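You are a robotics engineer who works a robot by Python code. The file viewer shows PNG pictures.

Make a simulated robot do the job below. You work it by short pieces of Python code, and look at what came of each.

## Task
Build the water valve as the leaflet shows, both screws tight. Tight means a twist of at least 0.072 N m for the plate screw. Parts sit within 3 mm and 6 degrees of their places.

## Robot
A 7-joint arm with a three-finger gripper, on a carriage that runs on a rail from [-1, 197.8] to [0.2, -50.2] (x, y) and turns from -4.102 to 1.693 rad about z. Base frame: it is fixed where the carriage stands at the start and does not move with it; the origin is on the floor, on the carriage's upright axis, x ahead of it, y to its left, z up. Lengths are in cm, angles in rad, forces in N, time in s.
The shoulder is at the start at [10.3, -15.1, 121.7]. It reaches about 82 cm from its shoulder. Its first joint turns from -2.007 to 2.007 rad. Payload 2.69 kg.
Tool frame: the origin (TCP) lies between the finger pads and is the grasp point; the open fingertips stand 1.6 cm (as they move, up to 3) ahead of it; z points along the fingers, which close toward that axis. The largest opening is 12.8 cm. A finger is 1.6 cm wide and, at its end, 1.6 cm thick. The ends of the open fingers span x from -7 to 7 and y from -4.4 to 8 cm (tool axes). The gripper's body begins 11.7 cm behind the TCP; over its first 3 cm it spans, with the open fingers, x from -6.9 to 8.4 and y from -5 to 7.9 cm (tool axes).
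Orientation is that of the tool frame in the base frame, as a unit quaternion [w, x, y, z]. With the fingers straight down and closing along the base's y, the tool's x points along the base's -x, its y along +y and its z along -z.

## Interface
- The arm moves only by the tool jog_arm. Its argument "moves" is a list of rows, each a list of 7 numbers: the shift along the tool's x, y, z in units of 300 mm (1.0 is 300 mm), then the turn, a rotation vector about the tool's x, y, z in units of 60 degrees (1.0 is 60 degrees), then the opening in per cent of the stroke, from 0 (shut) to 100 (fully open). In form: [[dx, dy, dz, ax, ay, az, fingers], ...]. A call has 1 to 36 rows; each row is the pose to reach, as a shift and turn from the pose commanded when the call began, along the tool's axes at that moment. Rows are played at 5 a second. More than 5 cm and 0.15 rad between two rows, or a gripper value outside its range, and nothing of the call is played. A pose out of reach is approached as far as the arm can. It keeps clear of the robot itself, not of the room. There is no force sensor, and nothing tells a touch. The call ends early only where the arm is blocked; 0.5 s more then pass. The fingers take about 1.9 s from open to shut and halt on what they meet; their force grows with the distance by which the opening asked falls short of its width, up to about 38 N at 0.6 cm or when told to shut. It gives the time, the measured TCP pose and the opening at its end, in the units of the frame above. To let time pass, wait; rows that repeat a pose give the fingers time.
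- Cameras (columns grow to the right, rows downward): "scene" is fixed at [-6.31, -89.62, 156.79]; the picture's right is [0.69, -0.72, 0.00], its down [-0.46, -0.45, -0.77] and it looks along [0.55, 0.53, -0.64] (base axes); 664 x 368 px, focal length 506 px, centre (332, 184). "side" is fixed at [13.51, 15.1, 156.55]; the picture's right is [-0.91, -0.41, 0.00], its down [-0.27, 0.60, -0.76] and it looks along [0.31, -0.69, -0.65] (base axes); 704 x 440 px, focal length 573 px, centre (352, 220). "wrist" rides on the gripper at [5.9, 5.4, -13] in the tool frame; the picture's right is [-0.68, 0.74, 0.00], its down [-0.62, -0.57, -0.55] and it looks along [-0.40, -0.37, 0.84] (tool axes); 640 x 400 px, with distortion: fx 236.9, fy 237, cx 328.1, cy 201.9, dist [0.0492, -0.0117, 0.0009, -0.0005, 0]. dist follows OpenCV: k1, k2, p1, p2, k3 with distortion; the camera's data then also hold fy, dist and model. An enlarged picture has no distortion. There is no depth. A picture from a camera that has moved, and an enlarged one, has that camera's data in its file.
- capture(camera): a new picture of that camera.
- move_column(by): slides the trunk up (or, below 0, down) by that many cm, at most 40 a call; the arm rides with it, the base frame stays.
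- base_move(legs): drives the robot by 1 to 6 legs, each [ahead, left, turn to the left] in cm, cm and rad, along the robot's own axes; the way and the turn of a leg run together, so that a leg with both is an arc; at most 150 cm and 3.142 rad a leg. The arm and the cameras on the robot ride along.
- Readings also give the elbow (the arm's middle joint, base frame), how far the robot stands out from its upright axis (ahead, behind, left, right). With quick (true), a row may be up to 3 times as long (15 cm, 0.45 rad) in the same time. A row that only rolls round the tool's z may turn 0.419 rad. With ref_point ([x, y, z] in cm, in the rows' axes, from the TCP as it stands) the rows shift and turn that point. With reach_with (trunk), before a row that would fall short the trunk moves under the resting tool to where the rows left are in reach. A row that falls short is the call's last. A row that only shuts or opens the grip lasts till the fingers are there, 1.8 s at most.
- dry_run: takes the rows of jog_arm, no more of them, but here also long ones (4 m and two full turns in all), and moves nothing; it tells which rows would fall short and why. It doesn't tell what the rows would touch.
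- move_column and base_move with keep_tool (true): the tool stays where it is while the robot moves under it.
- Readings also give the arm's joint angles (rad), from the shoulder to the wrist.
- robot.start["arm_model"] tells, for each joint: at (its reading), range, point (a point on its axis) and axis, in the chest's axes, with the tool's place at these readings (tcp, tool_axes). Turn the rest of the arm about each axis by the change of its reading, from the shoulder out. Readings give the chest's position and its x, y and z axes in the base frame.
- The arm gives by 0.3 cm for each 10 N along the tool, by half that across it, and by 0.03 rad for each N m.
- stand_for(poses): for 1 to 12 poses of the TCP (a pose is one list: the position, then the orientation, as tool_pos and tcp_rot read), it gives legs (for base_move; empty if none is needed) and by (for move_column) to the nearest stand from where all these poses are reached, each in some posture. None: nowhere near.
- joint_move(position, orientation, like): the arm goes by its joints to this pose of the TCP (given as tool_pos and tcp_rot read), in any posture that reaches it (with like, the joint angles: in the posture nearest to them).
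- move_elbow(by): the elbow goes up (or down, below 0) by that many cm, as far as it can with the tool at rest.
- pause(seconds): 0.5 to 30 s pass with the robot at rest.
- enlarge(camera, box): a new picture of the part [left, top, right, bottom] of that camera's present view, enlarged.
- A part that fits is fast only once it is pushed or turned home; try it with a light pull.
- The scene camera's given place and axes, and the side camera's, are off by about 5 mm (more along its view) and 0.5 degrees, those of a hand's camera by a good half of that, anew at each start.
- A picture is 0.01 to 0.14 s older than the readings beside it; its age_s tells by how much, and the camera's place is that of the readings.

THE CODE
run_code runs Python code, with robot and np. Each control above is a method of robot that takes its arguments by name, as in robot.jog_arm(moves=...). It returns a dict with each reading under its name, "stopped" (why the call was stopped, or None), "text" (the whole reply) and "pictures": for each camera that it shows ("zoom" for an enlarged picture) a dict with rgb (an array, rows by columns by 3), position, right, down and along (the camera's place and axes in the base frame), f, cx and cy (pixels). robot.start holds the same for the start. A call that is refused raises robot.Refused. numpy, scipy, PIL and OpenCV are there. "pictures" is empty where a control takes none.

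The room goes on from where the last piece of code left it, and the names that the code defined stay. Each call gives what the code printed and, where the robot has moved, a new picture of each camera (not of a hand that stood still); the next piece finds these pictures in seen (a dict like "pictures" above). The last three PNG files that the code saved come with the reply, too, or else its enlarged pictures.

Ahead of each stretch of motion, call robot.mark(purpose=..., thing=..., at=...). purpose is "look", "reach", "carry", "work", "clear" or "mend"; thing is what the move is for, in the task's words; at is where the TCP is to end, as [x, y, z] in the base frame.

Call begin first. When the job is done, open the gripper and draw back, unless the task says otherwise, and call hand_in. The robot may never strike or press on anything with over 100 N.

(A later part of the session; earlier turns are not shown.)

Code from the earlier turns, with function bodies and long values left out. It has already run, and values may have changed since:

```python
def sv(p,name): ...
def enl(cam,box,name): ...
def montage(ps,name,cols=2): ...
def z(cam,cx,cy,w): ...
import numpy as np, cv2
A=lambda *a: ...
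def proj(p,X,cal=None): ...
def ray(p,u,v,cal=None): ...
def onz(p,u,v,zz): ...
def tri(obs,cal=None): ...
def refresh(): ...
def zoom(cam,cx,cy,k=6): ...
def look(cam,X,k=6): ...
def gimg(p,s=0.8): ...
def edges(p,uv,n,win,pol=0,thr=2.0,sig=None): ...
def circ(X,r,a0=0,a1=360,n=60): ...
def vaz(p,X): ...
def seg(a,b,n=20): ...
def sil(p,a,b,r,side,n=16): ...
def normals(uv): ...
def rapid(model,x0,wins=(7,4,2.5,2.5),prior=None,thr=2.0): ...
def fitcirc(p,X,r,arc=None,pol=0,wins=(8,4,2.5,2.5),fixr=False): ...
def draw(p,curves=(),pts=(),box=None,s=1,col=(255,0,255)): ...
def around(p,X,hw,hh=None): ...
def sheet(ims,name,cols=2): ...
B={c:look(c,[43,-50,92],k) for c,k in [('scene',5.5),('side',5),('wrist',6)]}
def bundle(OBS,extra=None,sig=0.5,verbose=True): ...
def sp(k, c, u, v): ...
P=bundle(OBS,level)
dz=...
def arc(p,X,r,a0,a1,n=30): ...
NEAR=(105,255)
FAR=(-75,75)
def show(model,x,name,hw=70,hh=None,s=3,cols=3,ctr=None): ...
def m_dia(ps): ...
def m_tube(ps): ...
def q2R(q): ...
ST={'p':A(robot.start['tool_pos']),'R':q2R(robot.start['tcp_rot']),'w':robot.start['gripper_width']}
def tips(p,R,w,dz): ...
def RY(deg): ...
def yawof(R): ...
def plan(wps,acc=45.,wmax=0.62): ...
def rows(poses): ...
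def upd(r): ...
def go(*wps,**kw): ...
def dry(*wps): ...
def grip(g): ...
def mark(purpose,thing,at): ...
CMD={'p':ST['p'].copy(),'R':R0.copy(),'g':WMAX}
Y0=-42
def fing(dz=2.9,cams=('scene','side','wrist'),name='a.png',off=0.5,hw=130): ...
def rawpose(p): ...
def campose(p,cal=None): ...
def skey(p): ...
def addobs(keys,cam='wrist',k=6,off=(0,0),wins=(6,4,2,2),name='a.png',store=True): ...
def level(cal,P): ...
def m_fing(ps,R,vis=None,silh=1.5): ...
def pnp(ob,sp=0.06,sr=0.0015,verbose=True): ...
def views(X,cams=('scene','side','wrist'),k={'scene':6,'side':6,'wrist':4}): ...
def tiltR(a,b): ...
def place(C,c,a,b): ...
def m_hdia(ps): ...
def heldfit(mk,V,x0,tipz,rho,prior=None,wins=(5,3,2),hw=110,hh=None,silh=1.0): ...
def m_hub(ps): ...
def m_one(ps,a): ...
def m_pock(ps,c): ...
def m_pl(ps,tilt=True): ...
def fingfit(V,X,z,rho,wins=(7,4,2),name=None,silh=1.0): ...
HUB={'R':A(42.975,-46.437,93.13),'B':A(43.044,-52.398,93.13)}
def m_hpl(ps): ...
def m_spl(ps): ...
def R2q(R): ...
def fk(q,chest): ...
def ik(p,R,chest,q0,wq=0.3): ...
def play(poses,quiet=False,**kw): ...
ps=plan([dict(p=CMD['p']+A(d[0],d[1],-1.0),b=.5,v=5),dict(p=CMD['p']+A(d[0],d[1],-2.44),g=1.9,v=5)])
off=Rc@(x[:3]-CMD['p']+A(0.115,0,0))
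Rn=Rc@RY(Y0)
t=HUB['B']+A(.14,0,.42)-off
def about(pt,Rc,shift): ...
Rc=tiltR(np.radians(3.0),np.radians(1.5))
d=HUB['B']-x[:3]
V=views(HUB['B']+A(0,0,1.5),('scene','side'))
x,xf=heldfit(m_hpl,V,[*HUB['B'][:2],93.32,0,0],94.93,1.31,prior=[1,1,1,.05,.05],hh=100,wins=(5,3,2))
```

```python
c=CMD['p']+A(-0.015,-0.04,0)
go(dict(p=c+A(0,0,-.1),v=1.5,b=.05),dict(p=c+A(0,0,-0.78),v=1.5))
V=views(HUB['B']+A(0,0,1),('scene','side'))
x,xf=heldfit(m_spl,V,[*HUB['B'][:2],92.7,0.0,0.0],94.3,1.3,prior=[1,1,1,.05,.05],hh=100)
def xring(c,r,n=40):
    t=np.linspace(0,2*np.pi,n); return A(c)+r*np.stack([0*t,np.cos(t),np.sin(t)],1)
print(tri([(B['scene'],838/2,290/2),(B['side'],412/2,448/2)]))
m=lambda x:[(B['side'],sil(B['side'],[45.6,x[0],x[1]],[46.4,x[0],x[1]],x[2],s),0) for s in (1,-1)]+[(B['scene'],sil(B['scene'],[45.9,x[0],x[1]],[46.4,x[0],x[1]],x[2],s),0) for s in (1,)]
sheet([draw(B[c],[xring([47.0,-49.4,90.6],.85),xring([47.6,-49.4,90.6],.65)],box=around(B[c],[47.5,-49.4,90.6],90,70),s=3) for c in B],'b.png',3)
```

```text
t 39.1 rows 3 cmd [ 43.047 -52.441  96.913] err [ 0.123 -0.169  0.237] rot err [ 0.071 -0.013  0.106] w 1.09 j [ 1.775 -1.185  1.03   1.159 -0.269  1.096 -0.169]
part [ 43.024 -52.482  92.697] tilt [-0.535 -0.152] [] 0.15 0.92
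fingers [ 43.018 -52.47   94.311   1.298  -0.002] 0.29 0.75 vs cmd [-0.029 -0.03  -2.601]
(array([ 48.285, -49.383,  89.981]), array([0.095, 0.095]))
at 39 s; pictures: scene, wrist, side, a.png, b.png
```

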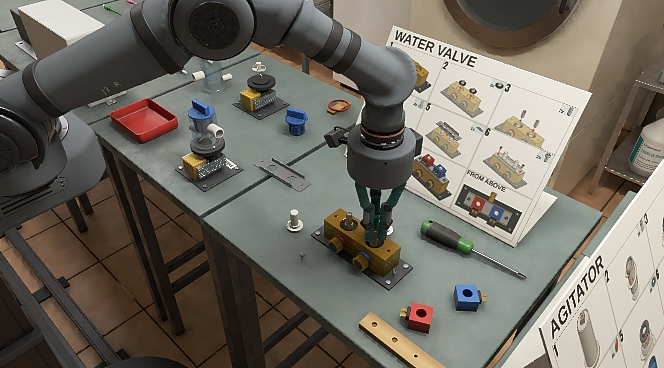

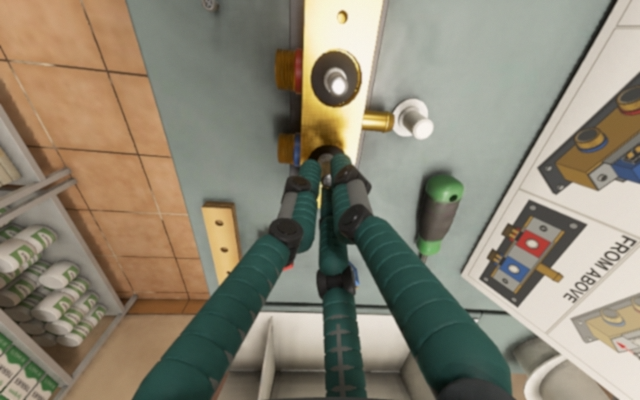

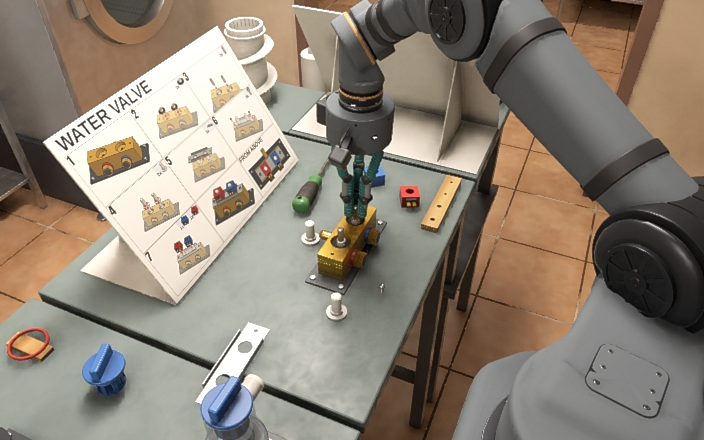

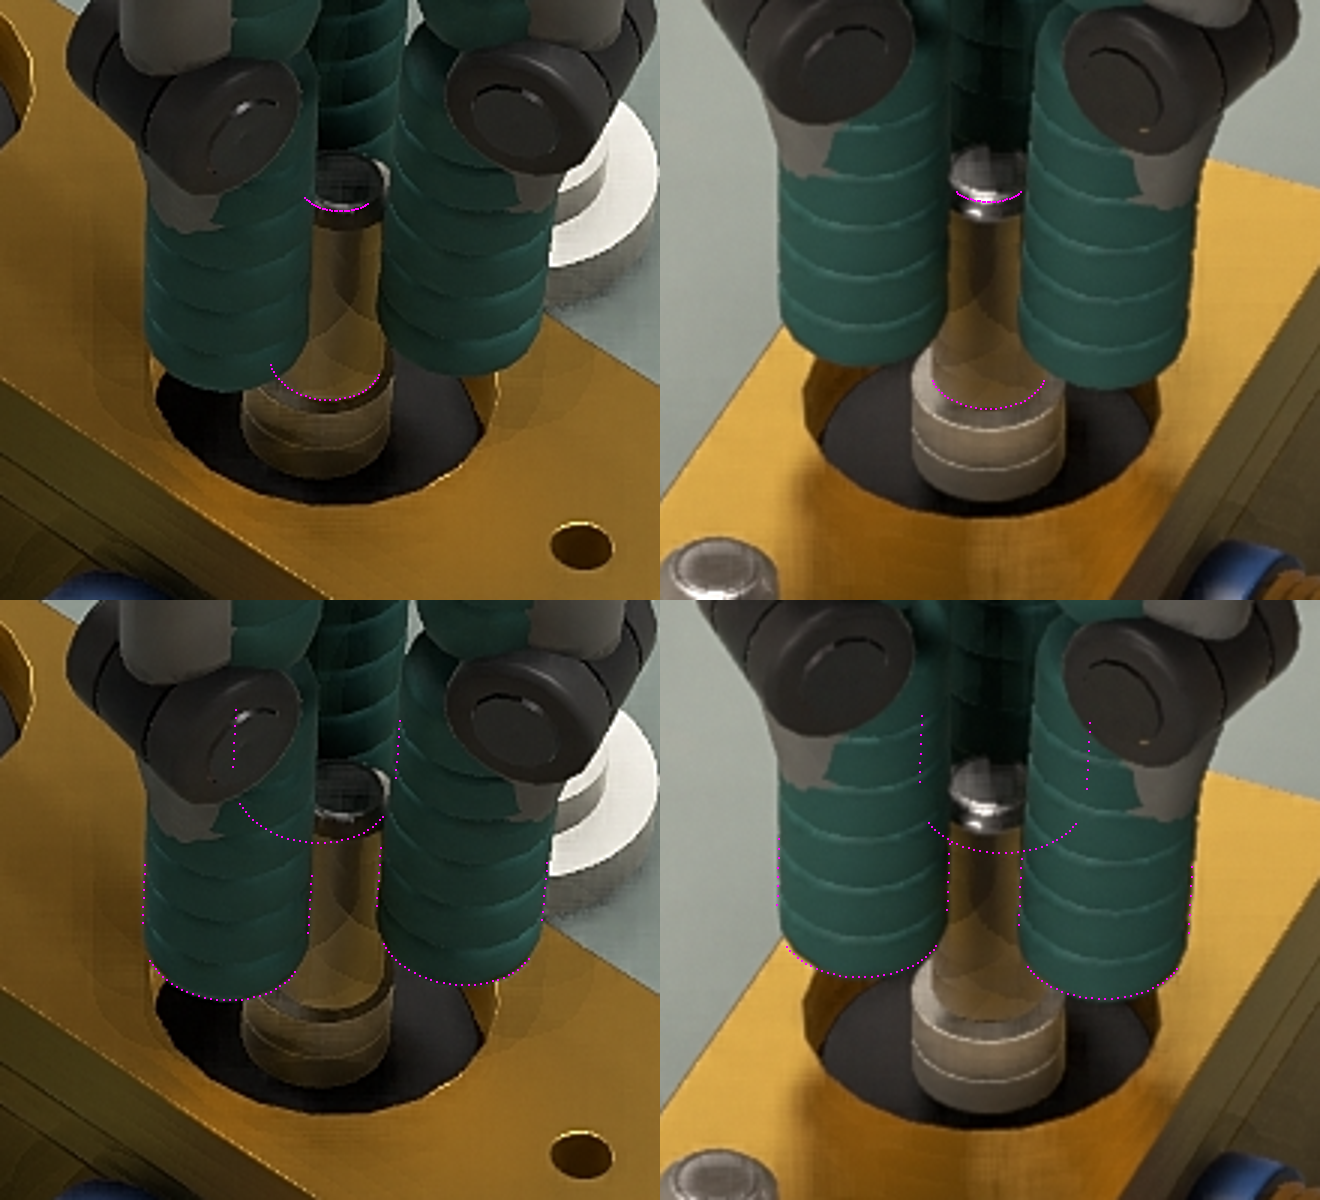

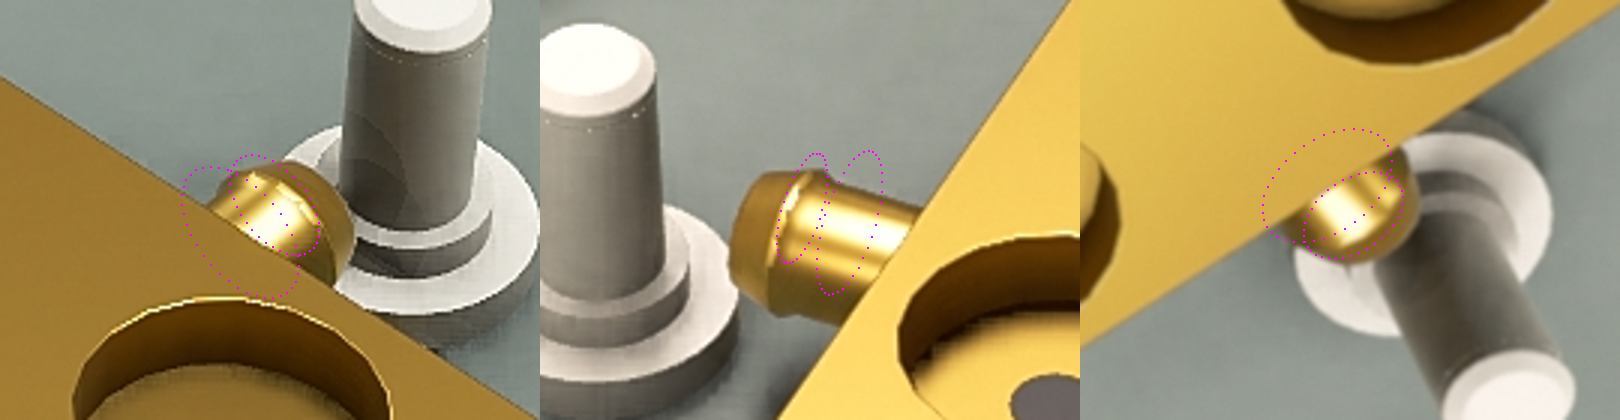

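```python
mark('clear','second plunger',CMD['p']+A(0,0,3))
grip(2.1)
t=P['tube2']+A(.1,-.02,0)
mark('reach','first tube',[t[0],t[1],92.9])
go(dict(p=CMD['p']+A(0,0,2.2),v=6,b=.5),dict(p=CMD['p']+A(0,0,3.8),b=1.5,v=10,R=RY(-48)),dict(p=[t[0],t[1],100.0],R=RY(-82),g=2.6,b=3.0),dict(p=[t[0],t[1],95.6],R=RY(-90),v=10))
V=views(P['tube2']+A(0,0,.8),('scene','side')); xf=fingfit(V,P['tube2'],92.75,2.1,name='a.png',wins=(9,6,4,2))
V3=views(HUB['B']+A(0,0,1),('scene','side')); m=m_pl([V3['scene'],V3['side']]); x,i=rapid(m,[43.02,-52.47,95.57,0,0],wins=(5,3,2),prior=[1,1,1,.05,.05]); print('placed',x,i['med'],i['inl']); show(m,x,'b.png',90,90,cols=2); PLB=x
```

```text
t 39.9 rows 1 cmd [ 43.047 -52.441  96.913] err [0.103 0.011 0.167] rot err [ 0.071 -0.013  0.106] w 2.09 j [ 1.777 -1.187  1.031  1.159 -0.267  1.093 -0.168]
t 42.6 rows 11 cmd [ 50.336 -49.308  95.6  ] err [0.134 0.008 0.17 ] rot err [-0.     0.324  0.162] w 2.58 j [ 1.487 -1.004  1.107  1.037 -0.325  1.178  0.764]
fingers [ 50.221 -49.262  92.828   2.09   -0.004] 0.17 0.88 vs cmd [-0.115  0.046 -2.772]
placed [ 43.037 -52.483  95.56    0.009   0.006] 0.28 0.91
at 43 s; pictures: scene, wrist, side, a.png, b.png
```

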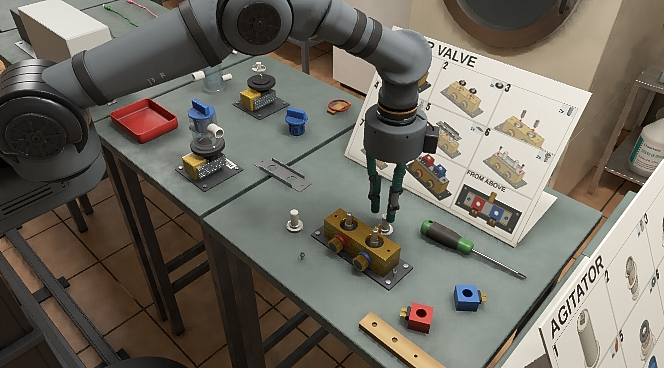

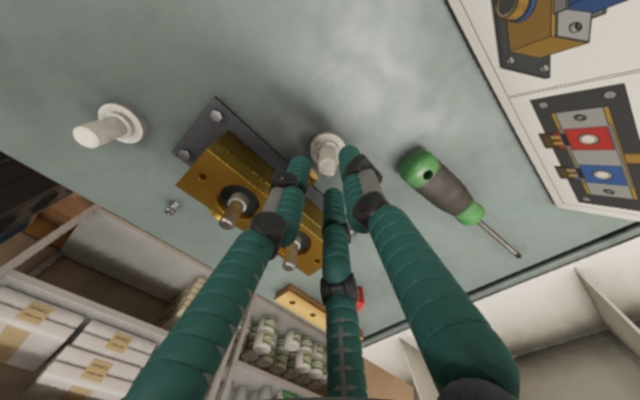

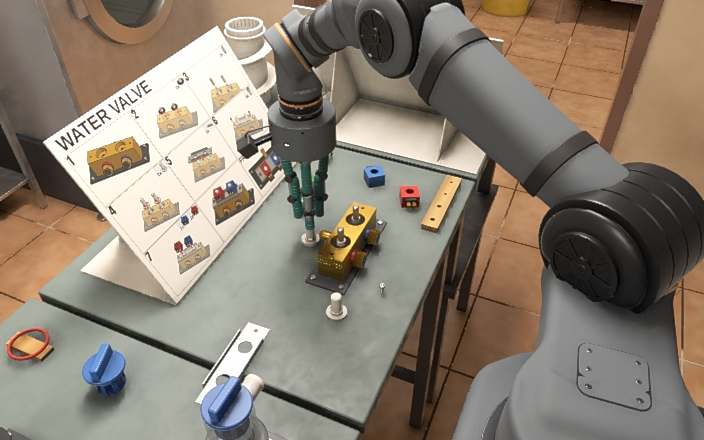

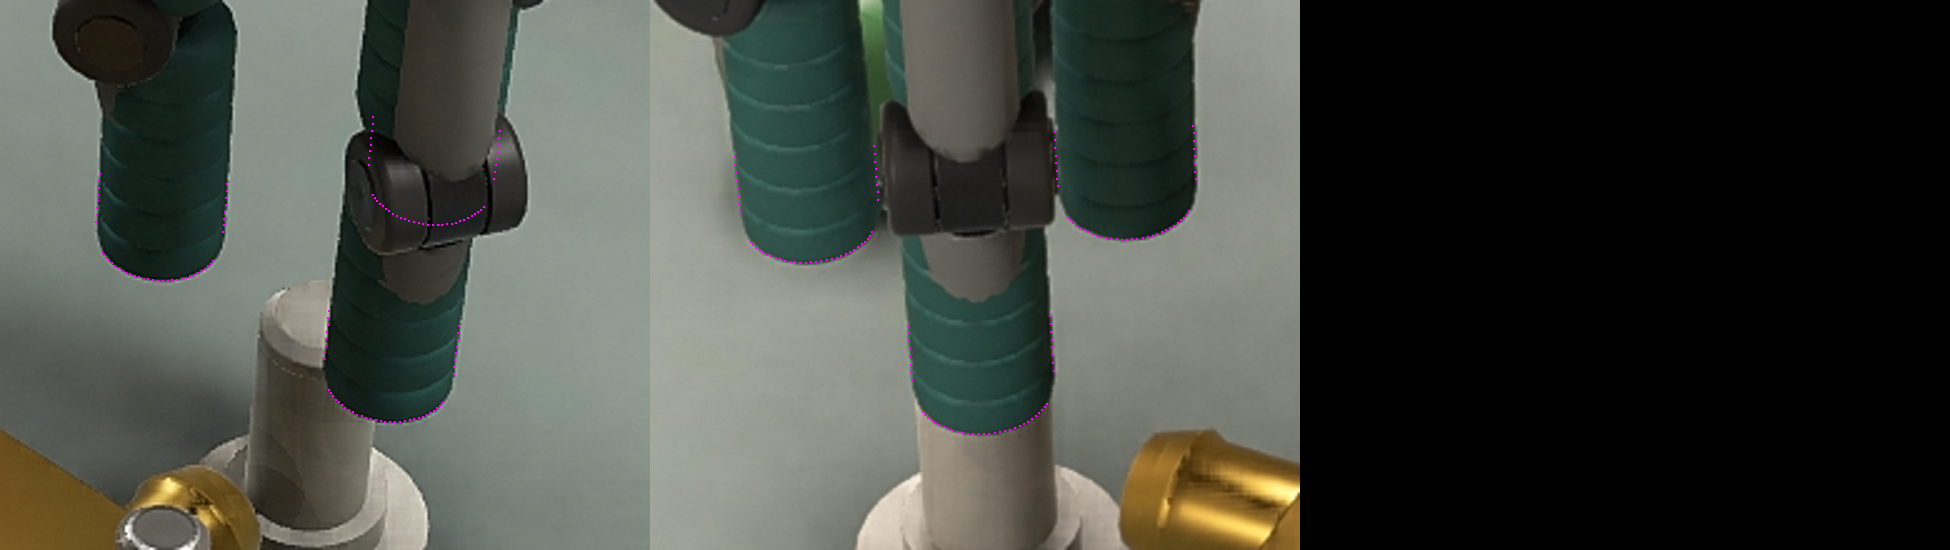

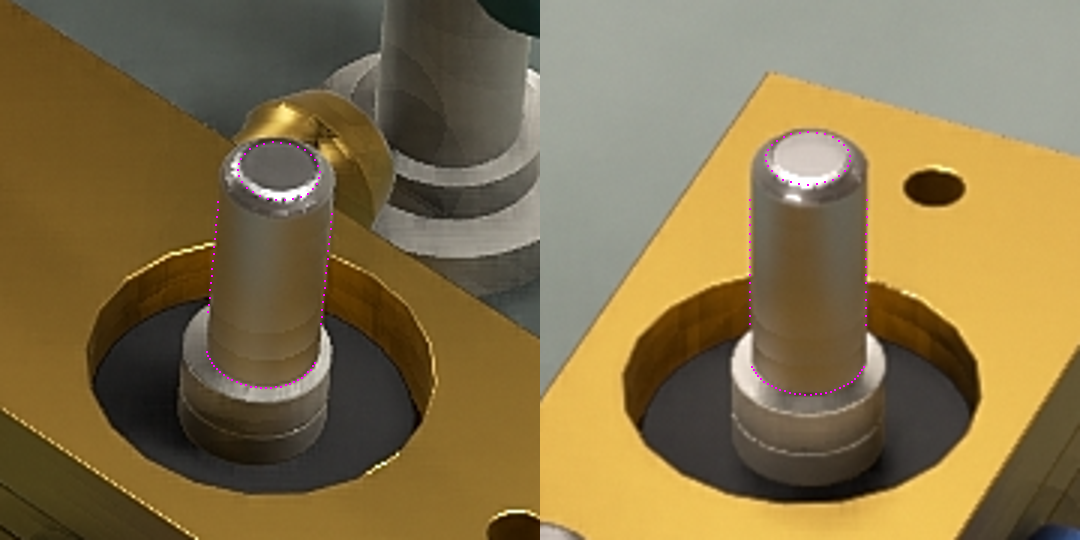

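```python
d=P['tube2']-xf[:3]
ps=plan([dict(p=CMD['p']+A(d[0],d[1],-2.7),g=2.3,v=5)])
play(ps+[(ps[-1][0],ps[-1][1],1.2)])
assert 1.35<ST['w']<1.65
dz=CMD['p'][2]-87.9; t=A(43.06+.05,-52.44-.02,96.0+dz)
mark('carry','first tube',[t[0],t[1],92.2+dz])
c=CMD['p'].copy()
go(dict(p=c+A(.5,0,1.5),b=1,v=8),dict(p=c+A(.5,0,5),b=2,R=RY(-84)),dict(p=[c[0],c[1],t[2]+1.6],b=3,R=RY(-72)),dict(p=t+A(0,0,1.6),R=RY(Y0),b=1.5),dict(p=t,v=5))
def m_htube(ps,full=True):
    def m(x):
        X,Y,Z,a,b=x; c=A(X,Y,Z); o=[]; up=lambda h:c+A(0,0,h)
        for p in ps:
            Cs=[arc(p,up(.585),1.598,110,250),arc(p,up(1.073),1.04,140,220),arc(p,up(.585),1.04,140,220),arc(p,up(3.955),.784,155,205,10)]
            if full: Cs+=[arc(p,c,1.598,100,260)]
            o+=[(p,place(C,c,a,b),0) for C in Cs]
        return o
    return m
V=views(A(43.06,-52.44,97.2),('scene','side'))
x,xf=heldfit(m_htube,V,[43.06,-52.44,96.0,0,0],98.3,1.55,prior=[1,1,1,.05,.05],hh=110,wins=(7,4,2))
print(PLB,P['pB'])
```

```text
t 44.3 rows 5 cmd [ 50.35  -49.335  92.9  ] err [ 0.05  -0.095  0.01 ] rot err [0.324 0.    0.324] w 1.47 j [ 1.489 -1.     1.168  1.03  -0.295  1.112  0.771]
t 46.9 rows 11 cmd [ 43.11 -52.46 101.  ] err [ 0.   -0.06  0.23] rot err [0.082 0.214 0.057] w 1.47 j [ 1.662 -1.07   0.909  1.218 -0.33   1.196 -0.188]
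part [ 42.925 -52.537  96.061] tilt [-0.488  0.09 ] [] 0.25 0.93
fingers [ 42.896 -52.5    98.3     1.52   -0.006] 0.35 0.74 vs cmd [-0.214 -0.04  -2.7  ]
[ 43.037 -52.483  95.56    0.009   0.006] [ 43.068 -52.412  92.795]
at 47 s; pictures: scene, wrist, side, a.png
```

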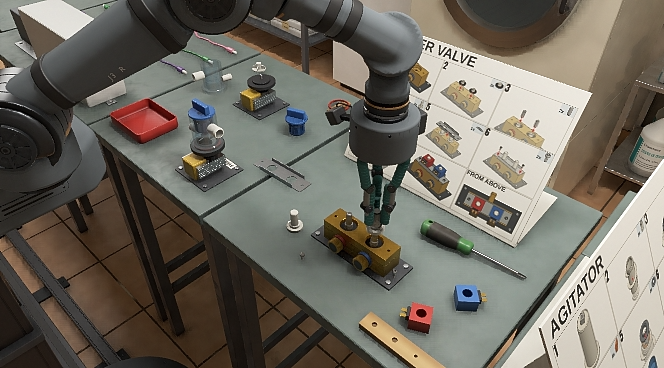

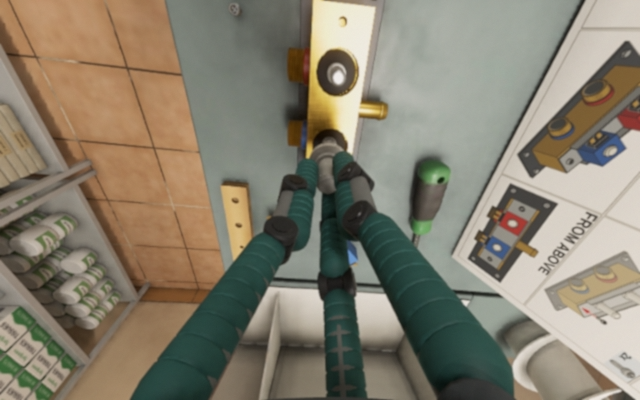

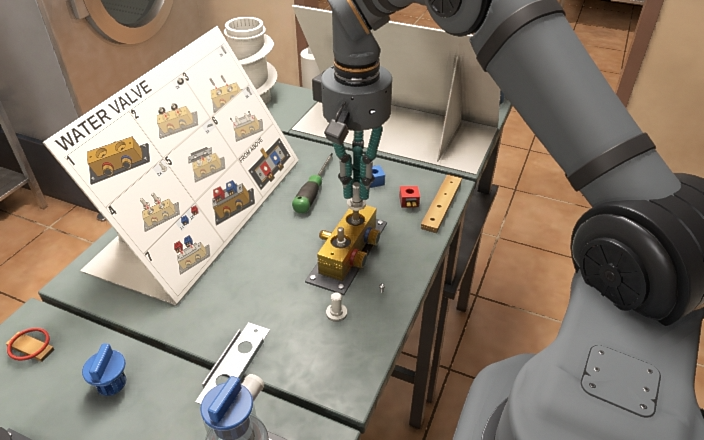

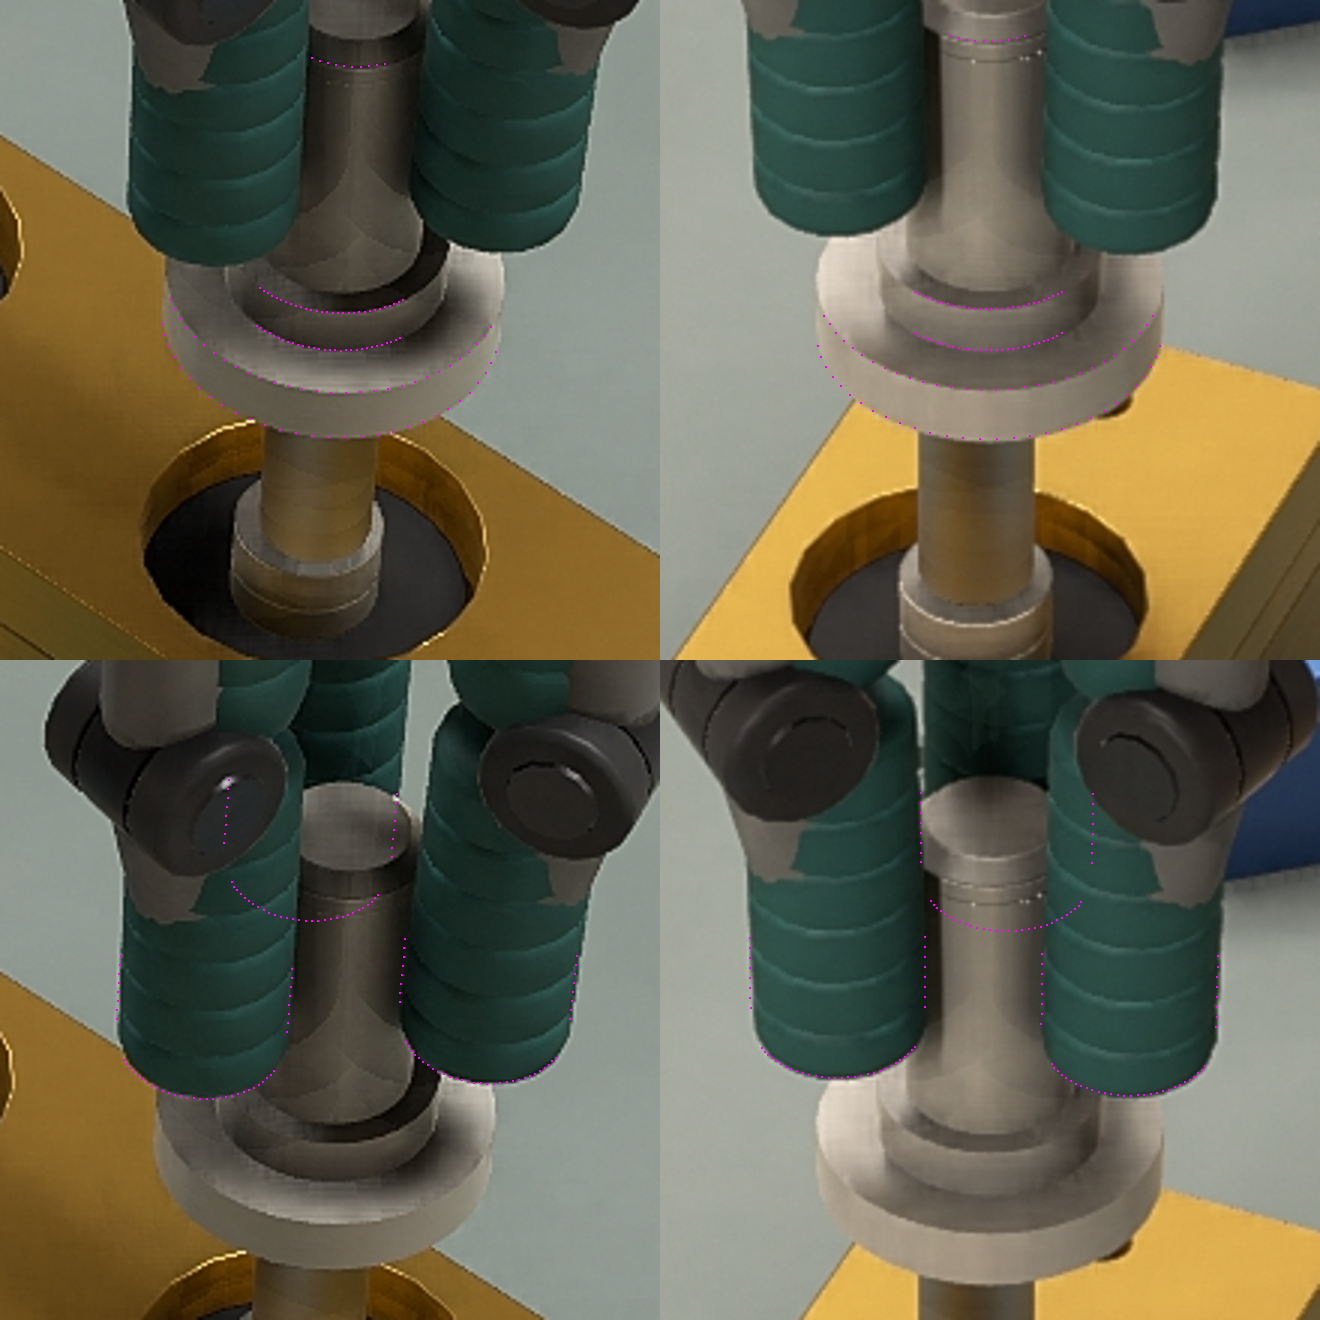

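```python
c=CMD['p']+A(0.105,0.065,0)
go(dict(p=c+A(0,0,-.25),v=2,b=.15),dict(p=c+A(0,0,-2.7),v=2.5))
V=views(A(43.06,-52.44,94.5),('scene','side'))
x,xf=heldfit(m_htube,V,[43.05,-52.46,93.36,0,0],95.6,1.52,prior=[1,1,1,.05,.05],hh=110,wins=(7,4,2))
```

```text
t 48.4 rows 6 cmd [ 43.215 -52.395  98.3  ] err [-0.005 -0.015  0.09 ] rot err [0.016 0.362 0.057] w 1.47 j [ 1.667 -1.08   0.965  1.225 -0.305  1.119 -0.157]
part [ 43.077 -52.418  93.262] tilt [-0.001  0.333] [] 0.26 0.92
fingers [ 43.065 -52.396  95.507   1.521  -0.002] 0.24 0.76 vs cmd [-0.15  -0.001 -2.793]
at 48 s; pictures: scene, wrist, side, a.png
```

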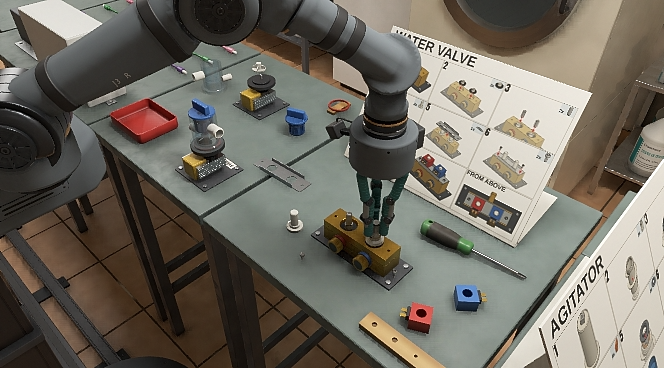

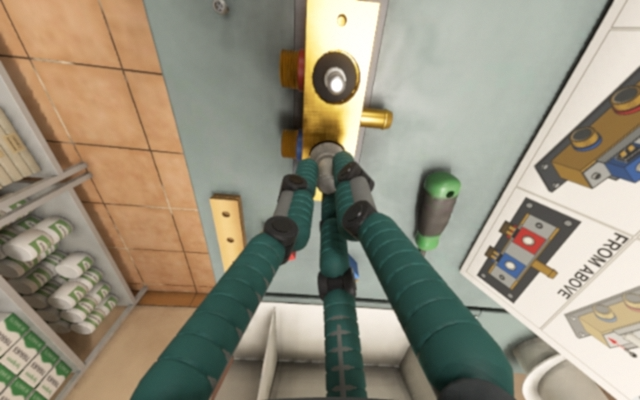

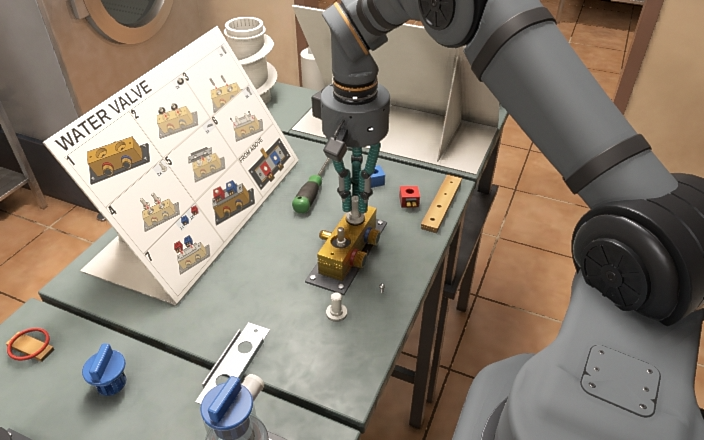

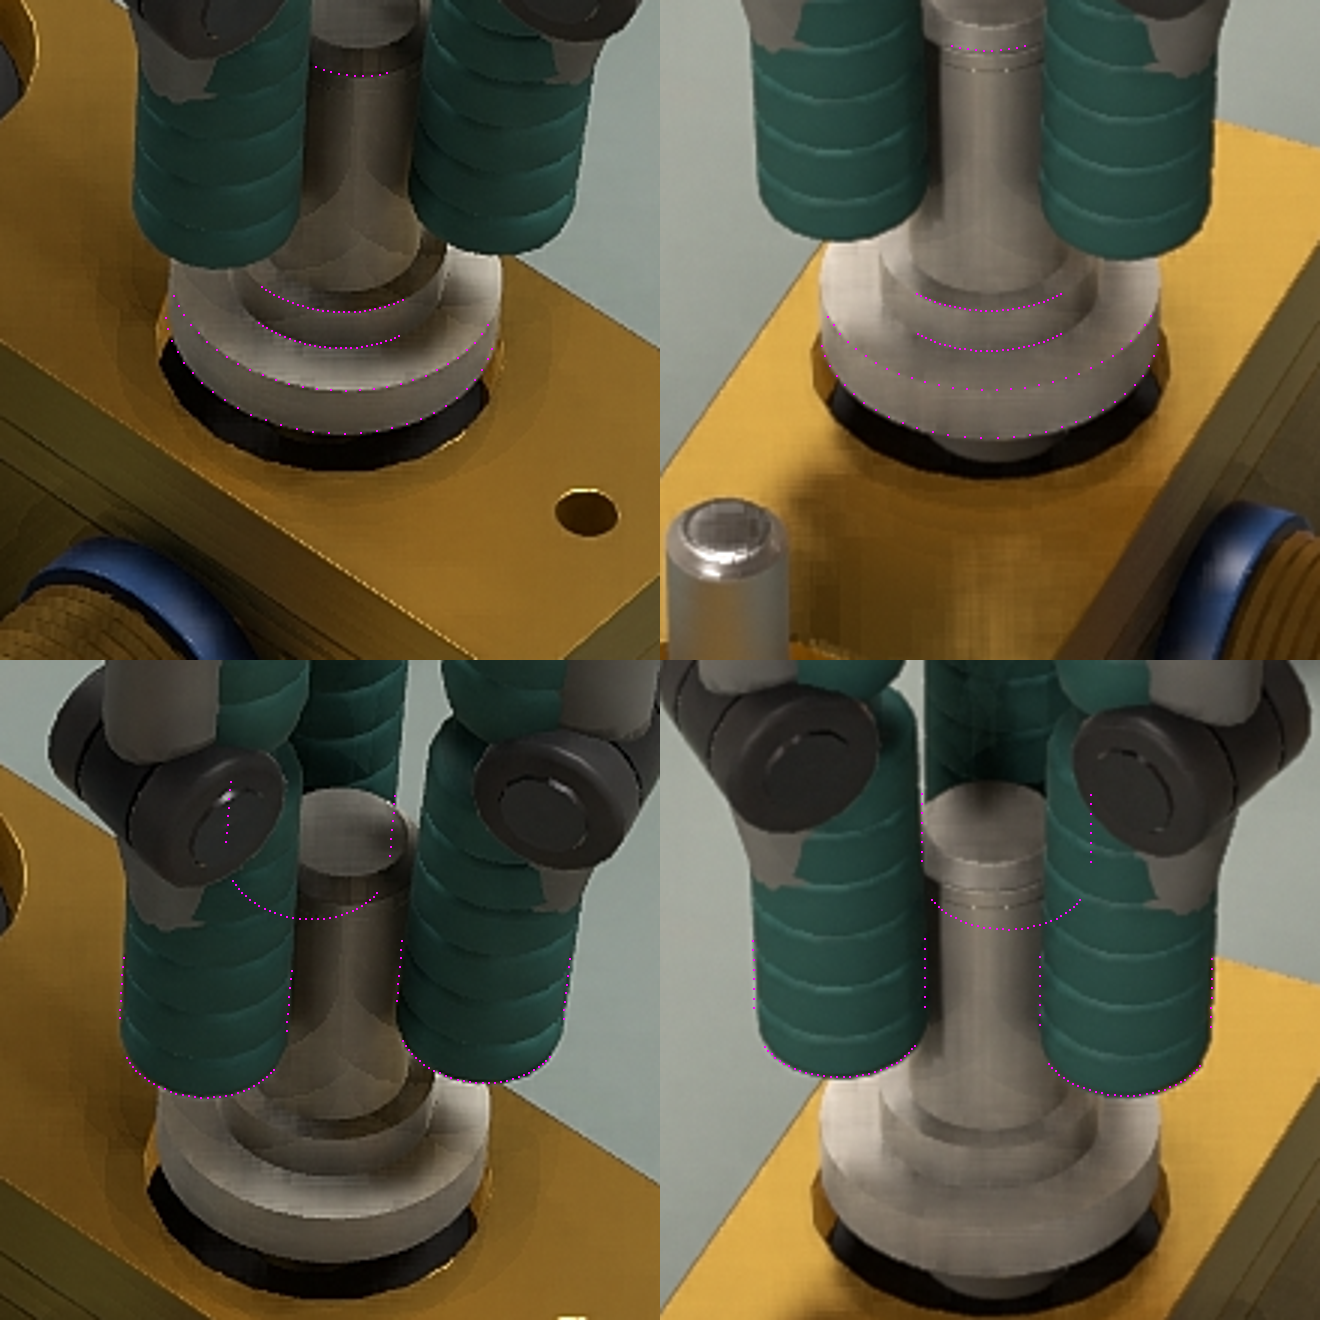

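```python
go(dict(p=CMD['p']+A(-0.01,-0.01,-1.3),v=1.6))
V=views(A(43.06,-52.44,93.7),('scene','side'))
x,xf=heldfit(lambda ps:m_htube(ps,False),V,[43.07,-52.42,92.24,0,0],94.48,1.52,prior=[1,1,1,.05,.05],hh=110,wins=(7,4,2))
```

```text
t 49.8 rows 5 cmd [ 43.205 -52.405  97.   ] err [0.015 0.055 0.38 ] rot err [0.164 0.428 0.057] w 1.51 j [ 1.67  -1.082  0.986  1.229 -0.297  1.094 -0.15 ]
part [ 43.002 -52.322  92.294] tilt [0.615 1.203] [] 0.17 0.87
fingers [ 43.035 -52.332  94.496   1.525  -0.002] 0.28 0.75 vs cmd [-0.17   0.073 -2.504]
at 50 s; pictures: scene, wrist, side, a.png
```

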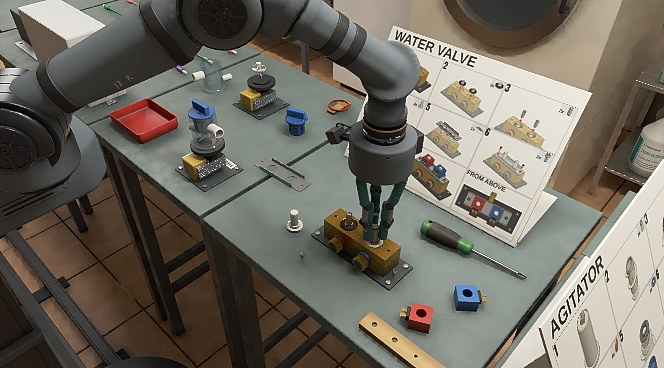

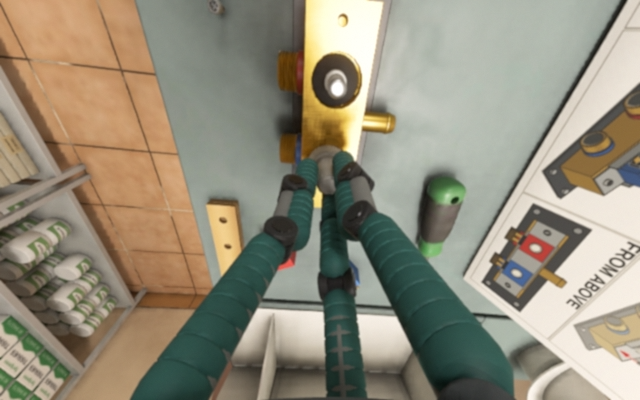

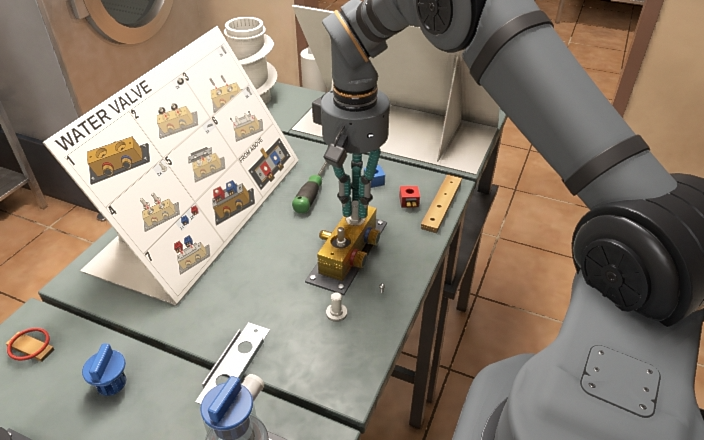

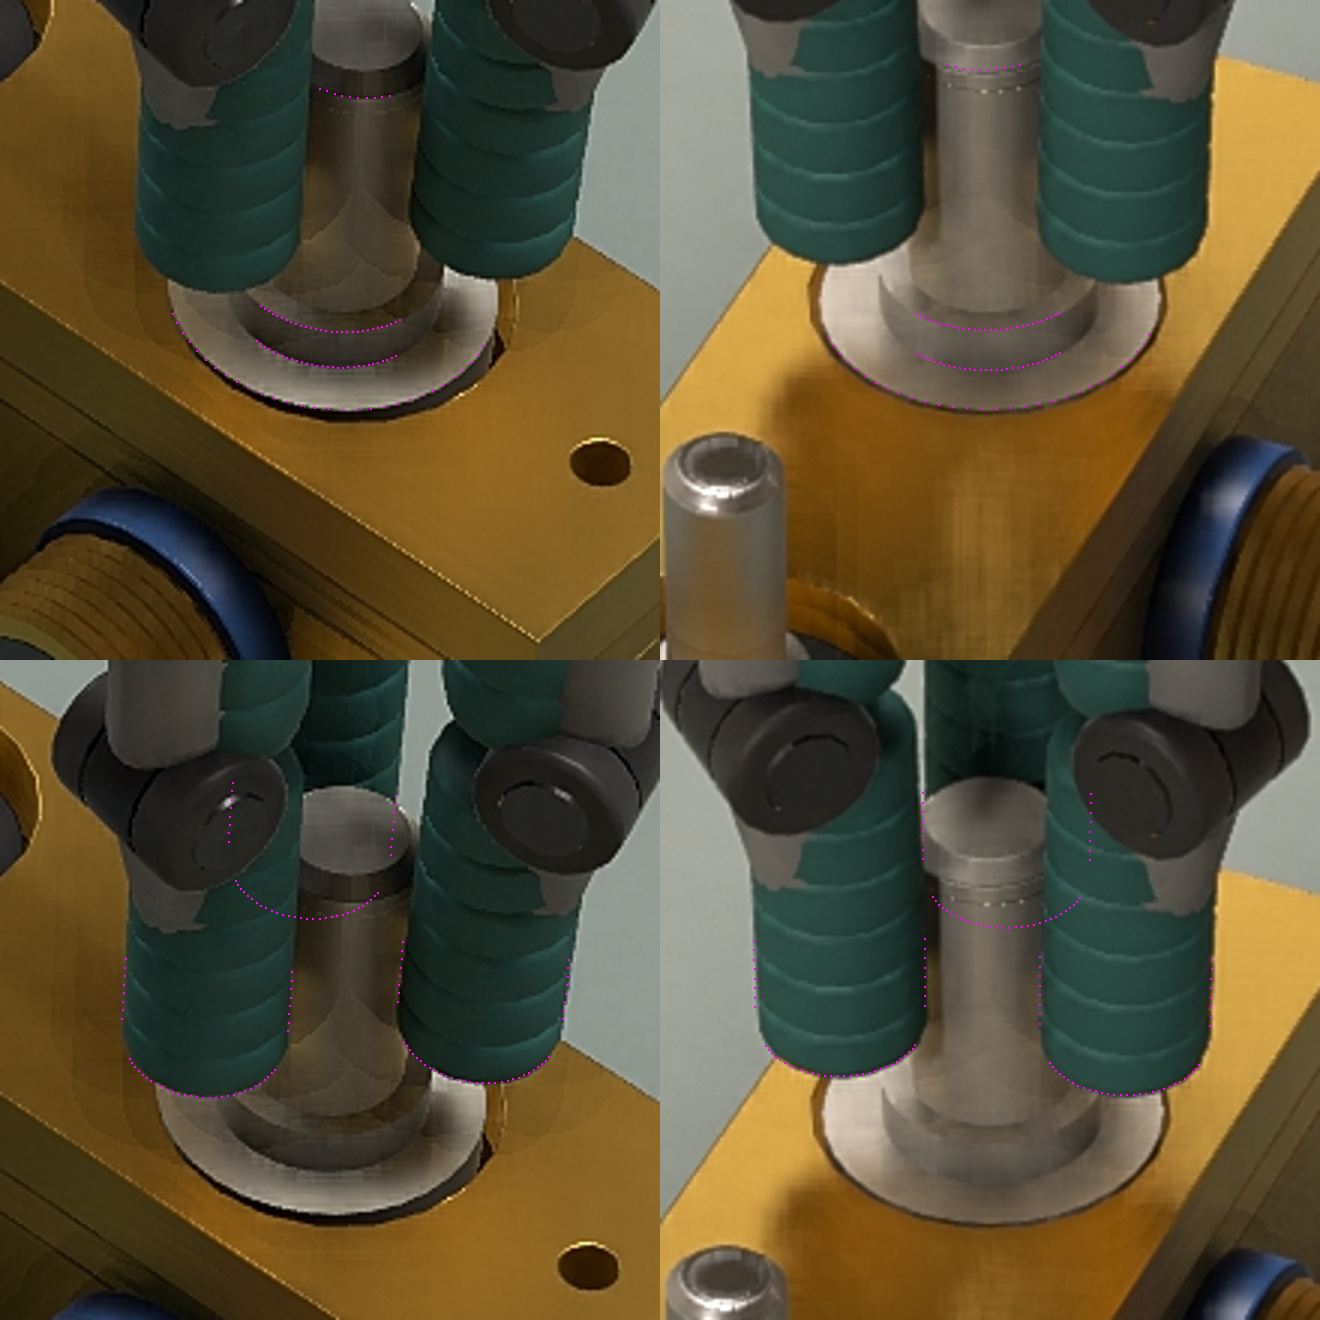

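```python
mark('clear','first tube',CMD['p']+A(0,0,3))
play([(CMD['p']+A(0,0,.2),CMD['R'],1.7)],quiet=True) if False else None
grip(2.6)
t=P['tube1']+A(.12,-.03,0)
mark('reach','second tube',[t[0],t[1],92.9])
go(dict(p=CMD['p']+A(0,0,2.8),v=7,b=.5),dict(p=CMD['p']+A(0,0,4.5),b=1.5,v=10),dict(p=[t[0],t[1],100.8],b=3.5),dict(p=[t[0],t[1],95.6],v=10))
V=views(P['tube1']+A(0,0,.8),('scene','side')); xf=fingfit(V,P['tube1'],92.8,2.1,name='a.png',wins=(9,6,4,2))
def m_stube(ps):
    def m(x):
        X,Y,Z,a,b=x; c=A(X,Y,Z); o=[]; up=lambda h:c+A(0,0,h); ax=tiltR(a,b)[:,2]
        for p in ps:
            Cs=[arc(p,up(.585),1.598,110,250),arc(p,up(1.073),1.04,110,250),arc(p,up(3.955),.784,*NEAR),arc(p,up(4.155),.584,*FAR)]
            o+=[(p,place(C,c,a,b),0) for C in Cs]+[(p,sil(p,c+ax*2.2,c+ax*3.7,.784,s),0) for s in (1,-1)]
        return o
    return m
V3=views(A(43.06,-52.44,94.3),('scene','side')); m=m_stube([V3['scene'],V3['side']]); x,i=rapid(m,[43.02,-52.35,92.26,0,0],wins=(5,3,2),prior=[1,1,1,.05,.05]); print('placed',x,i['med'],i['inl']); show(m,x,'b.png',90,100,cols=2); TB=x
```

```text
t 50.5 rows 1 cmd [ 43.205 -52.405  97.   ] err [ 0.075 -0.005  0.26 ] rot err [0.041 0.107 0.057] w 2.64 j [ 1.672 -1.086  0.99   1.229 -0.291  1.082 -0.147]
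t 53.0 rows 11 cmd [ 39.156 -36.168  95.6  ] err [0.044 0.018 0.1  ] rot err [-0.025  0.255  0.057] w 2.64 j [ 1.695 -1.428  0.752  1.895 -0.147  0.578  0.318]
fingers [ 38.915 -36.127  92.761   2.121   0.001] 0.16 1.01 vs cmd [-0.241  0.041 -2.839]
placed [ 43.086 -52.314  92.22    0.003   0.004] 0.11 0.49
at 53 s; pictures: scene, wrist, side, a.png, b.png
```

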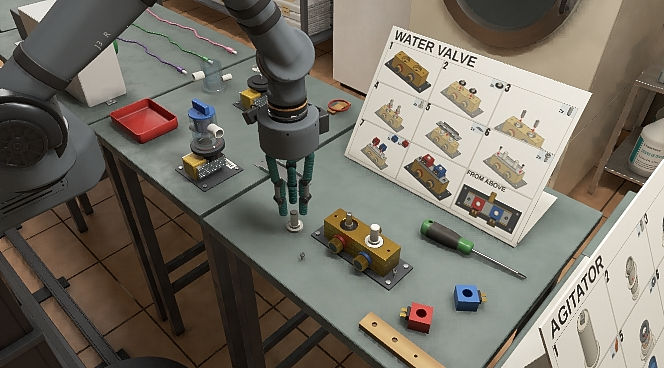

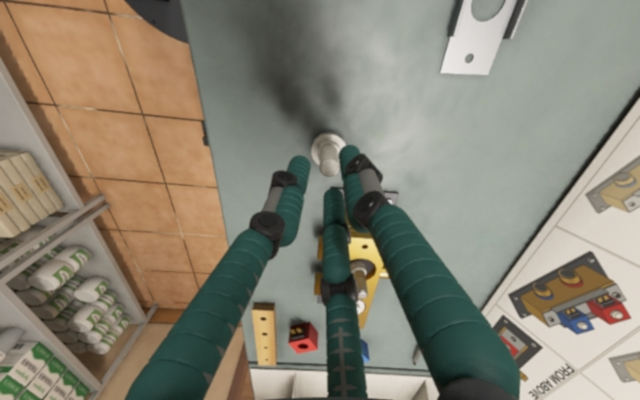

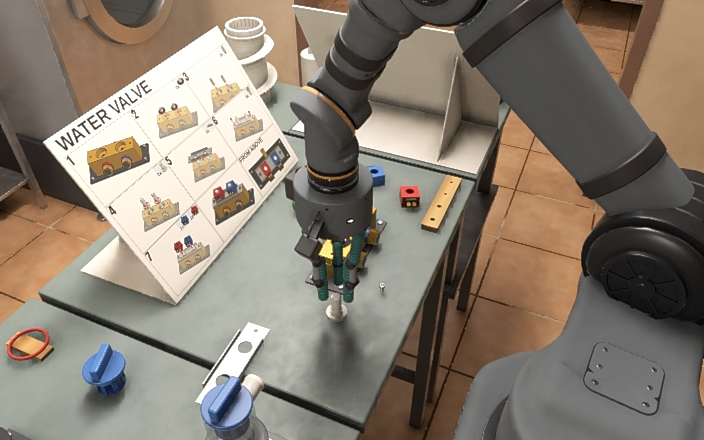

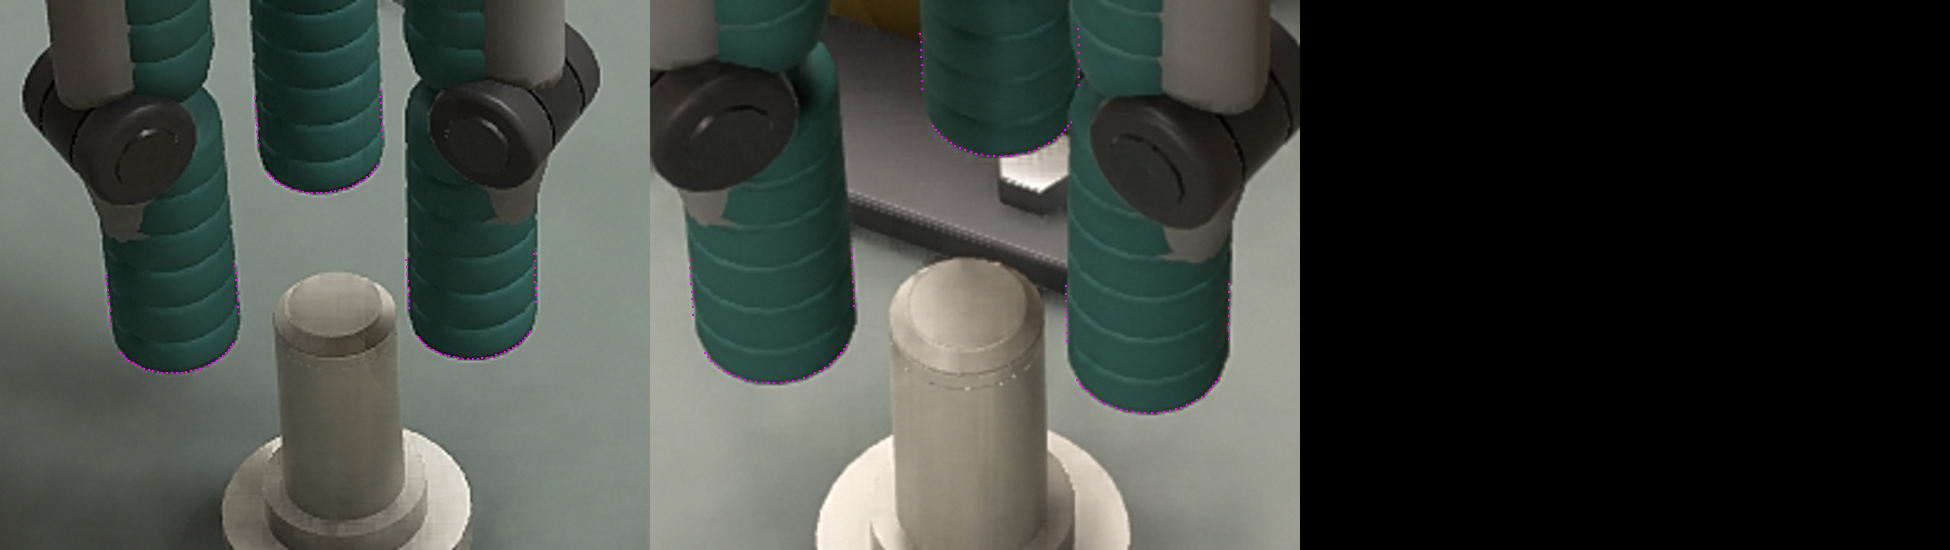

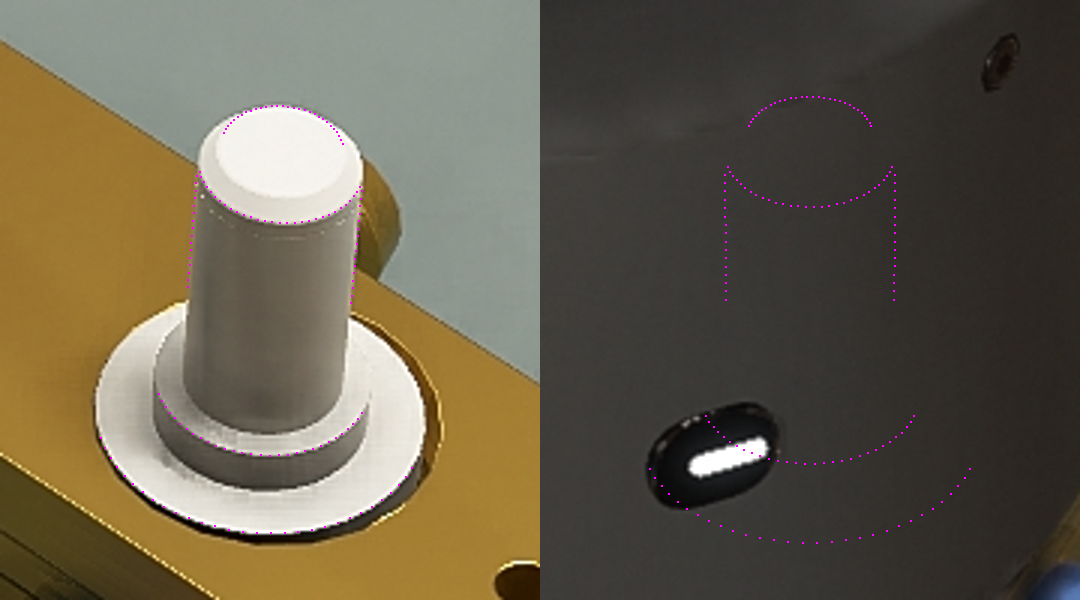

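```python
d=P['tube1']-xf[:3]
ps=plan([dict(p=CMD['p']+A(d[0]-.03,d[1],-.6),b=.3,v=5),dict(p=CMD['p']+A(d[0]-.03,d[1],-2.65),g=2.3,v=5)])
play(ps+[(ps[-1][0],ps[-1][1],1.2)])
assert 1.35<ST['w']<1.65
dz=CMD['p'][2]-87.9; t=A(43.04+.17,-46.45-.03,96.0+dz)
mark('carry','second tube',[t[0],t[1],92.2+dz])
c=CMD['p'].copy()
go(dict(p=[c[0],c[1],t[2]+1.6],b=4),dict(p=t+A(0,0,1.6),b=1.5),dict(p=t,v=5))
V=views(A(43.04,-46.45,97.2),('scene','side'))
x,xf=heldfit(m_htube,V,[43.04,-46.45,96.0,0,0],98.3,1.53,prior=[1,1,1,.05,.05],hh=110,wins=(7,4,2))
```

```text
t 54.9 rows 5 cmd [ 39.247 -36.179  92.95 ] err [ 0.133 -0.131  0.18 ] rot err [0.041 0.107 0.057] w 1.49 j [ 1.693 -1.424  0.831  1.88  -0.127  0.503  0.333]
t 57.0 rows 9 cmd [ 43.21 -46.48 101.05] err [ 0.11 -0.11  0.09] rot err [0.041 0.107 0.164] w 1.49 j [ 1.531 -1.035  0.752  1.562 -0.258  0.97  -0.021]
part [ 43.072 -46.531  95.965] tilt [0.131 0.899] [] 0.17 0.93
fingers [ 43.139 -46.508  98.273   1.517  -0.002] 0.29 0.77 vs cmd [-0.071 -0.028 -2.777]
at 57 s; pictures: scene, wrist, side, a.png
```

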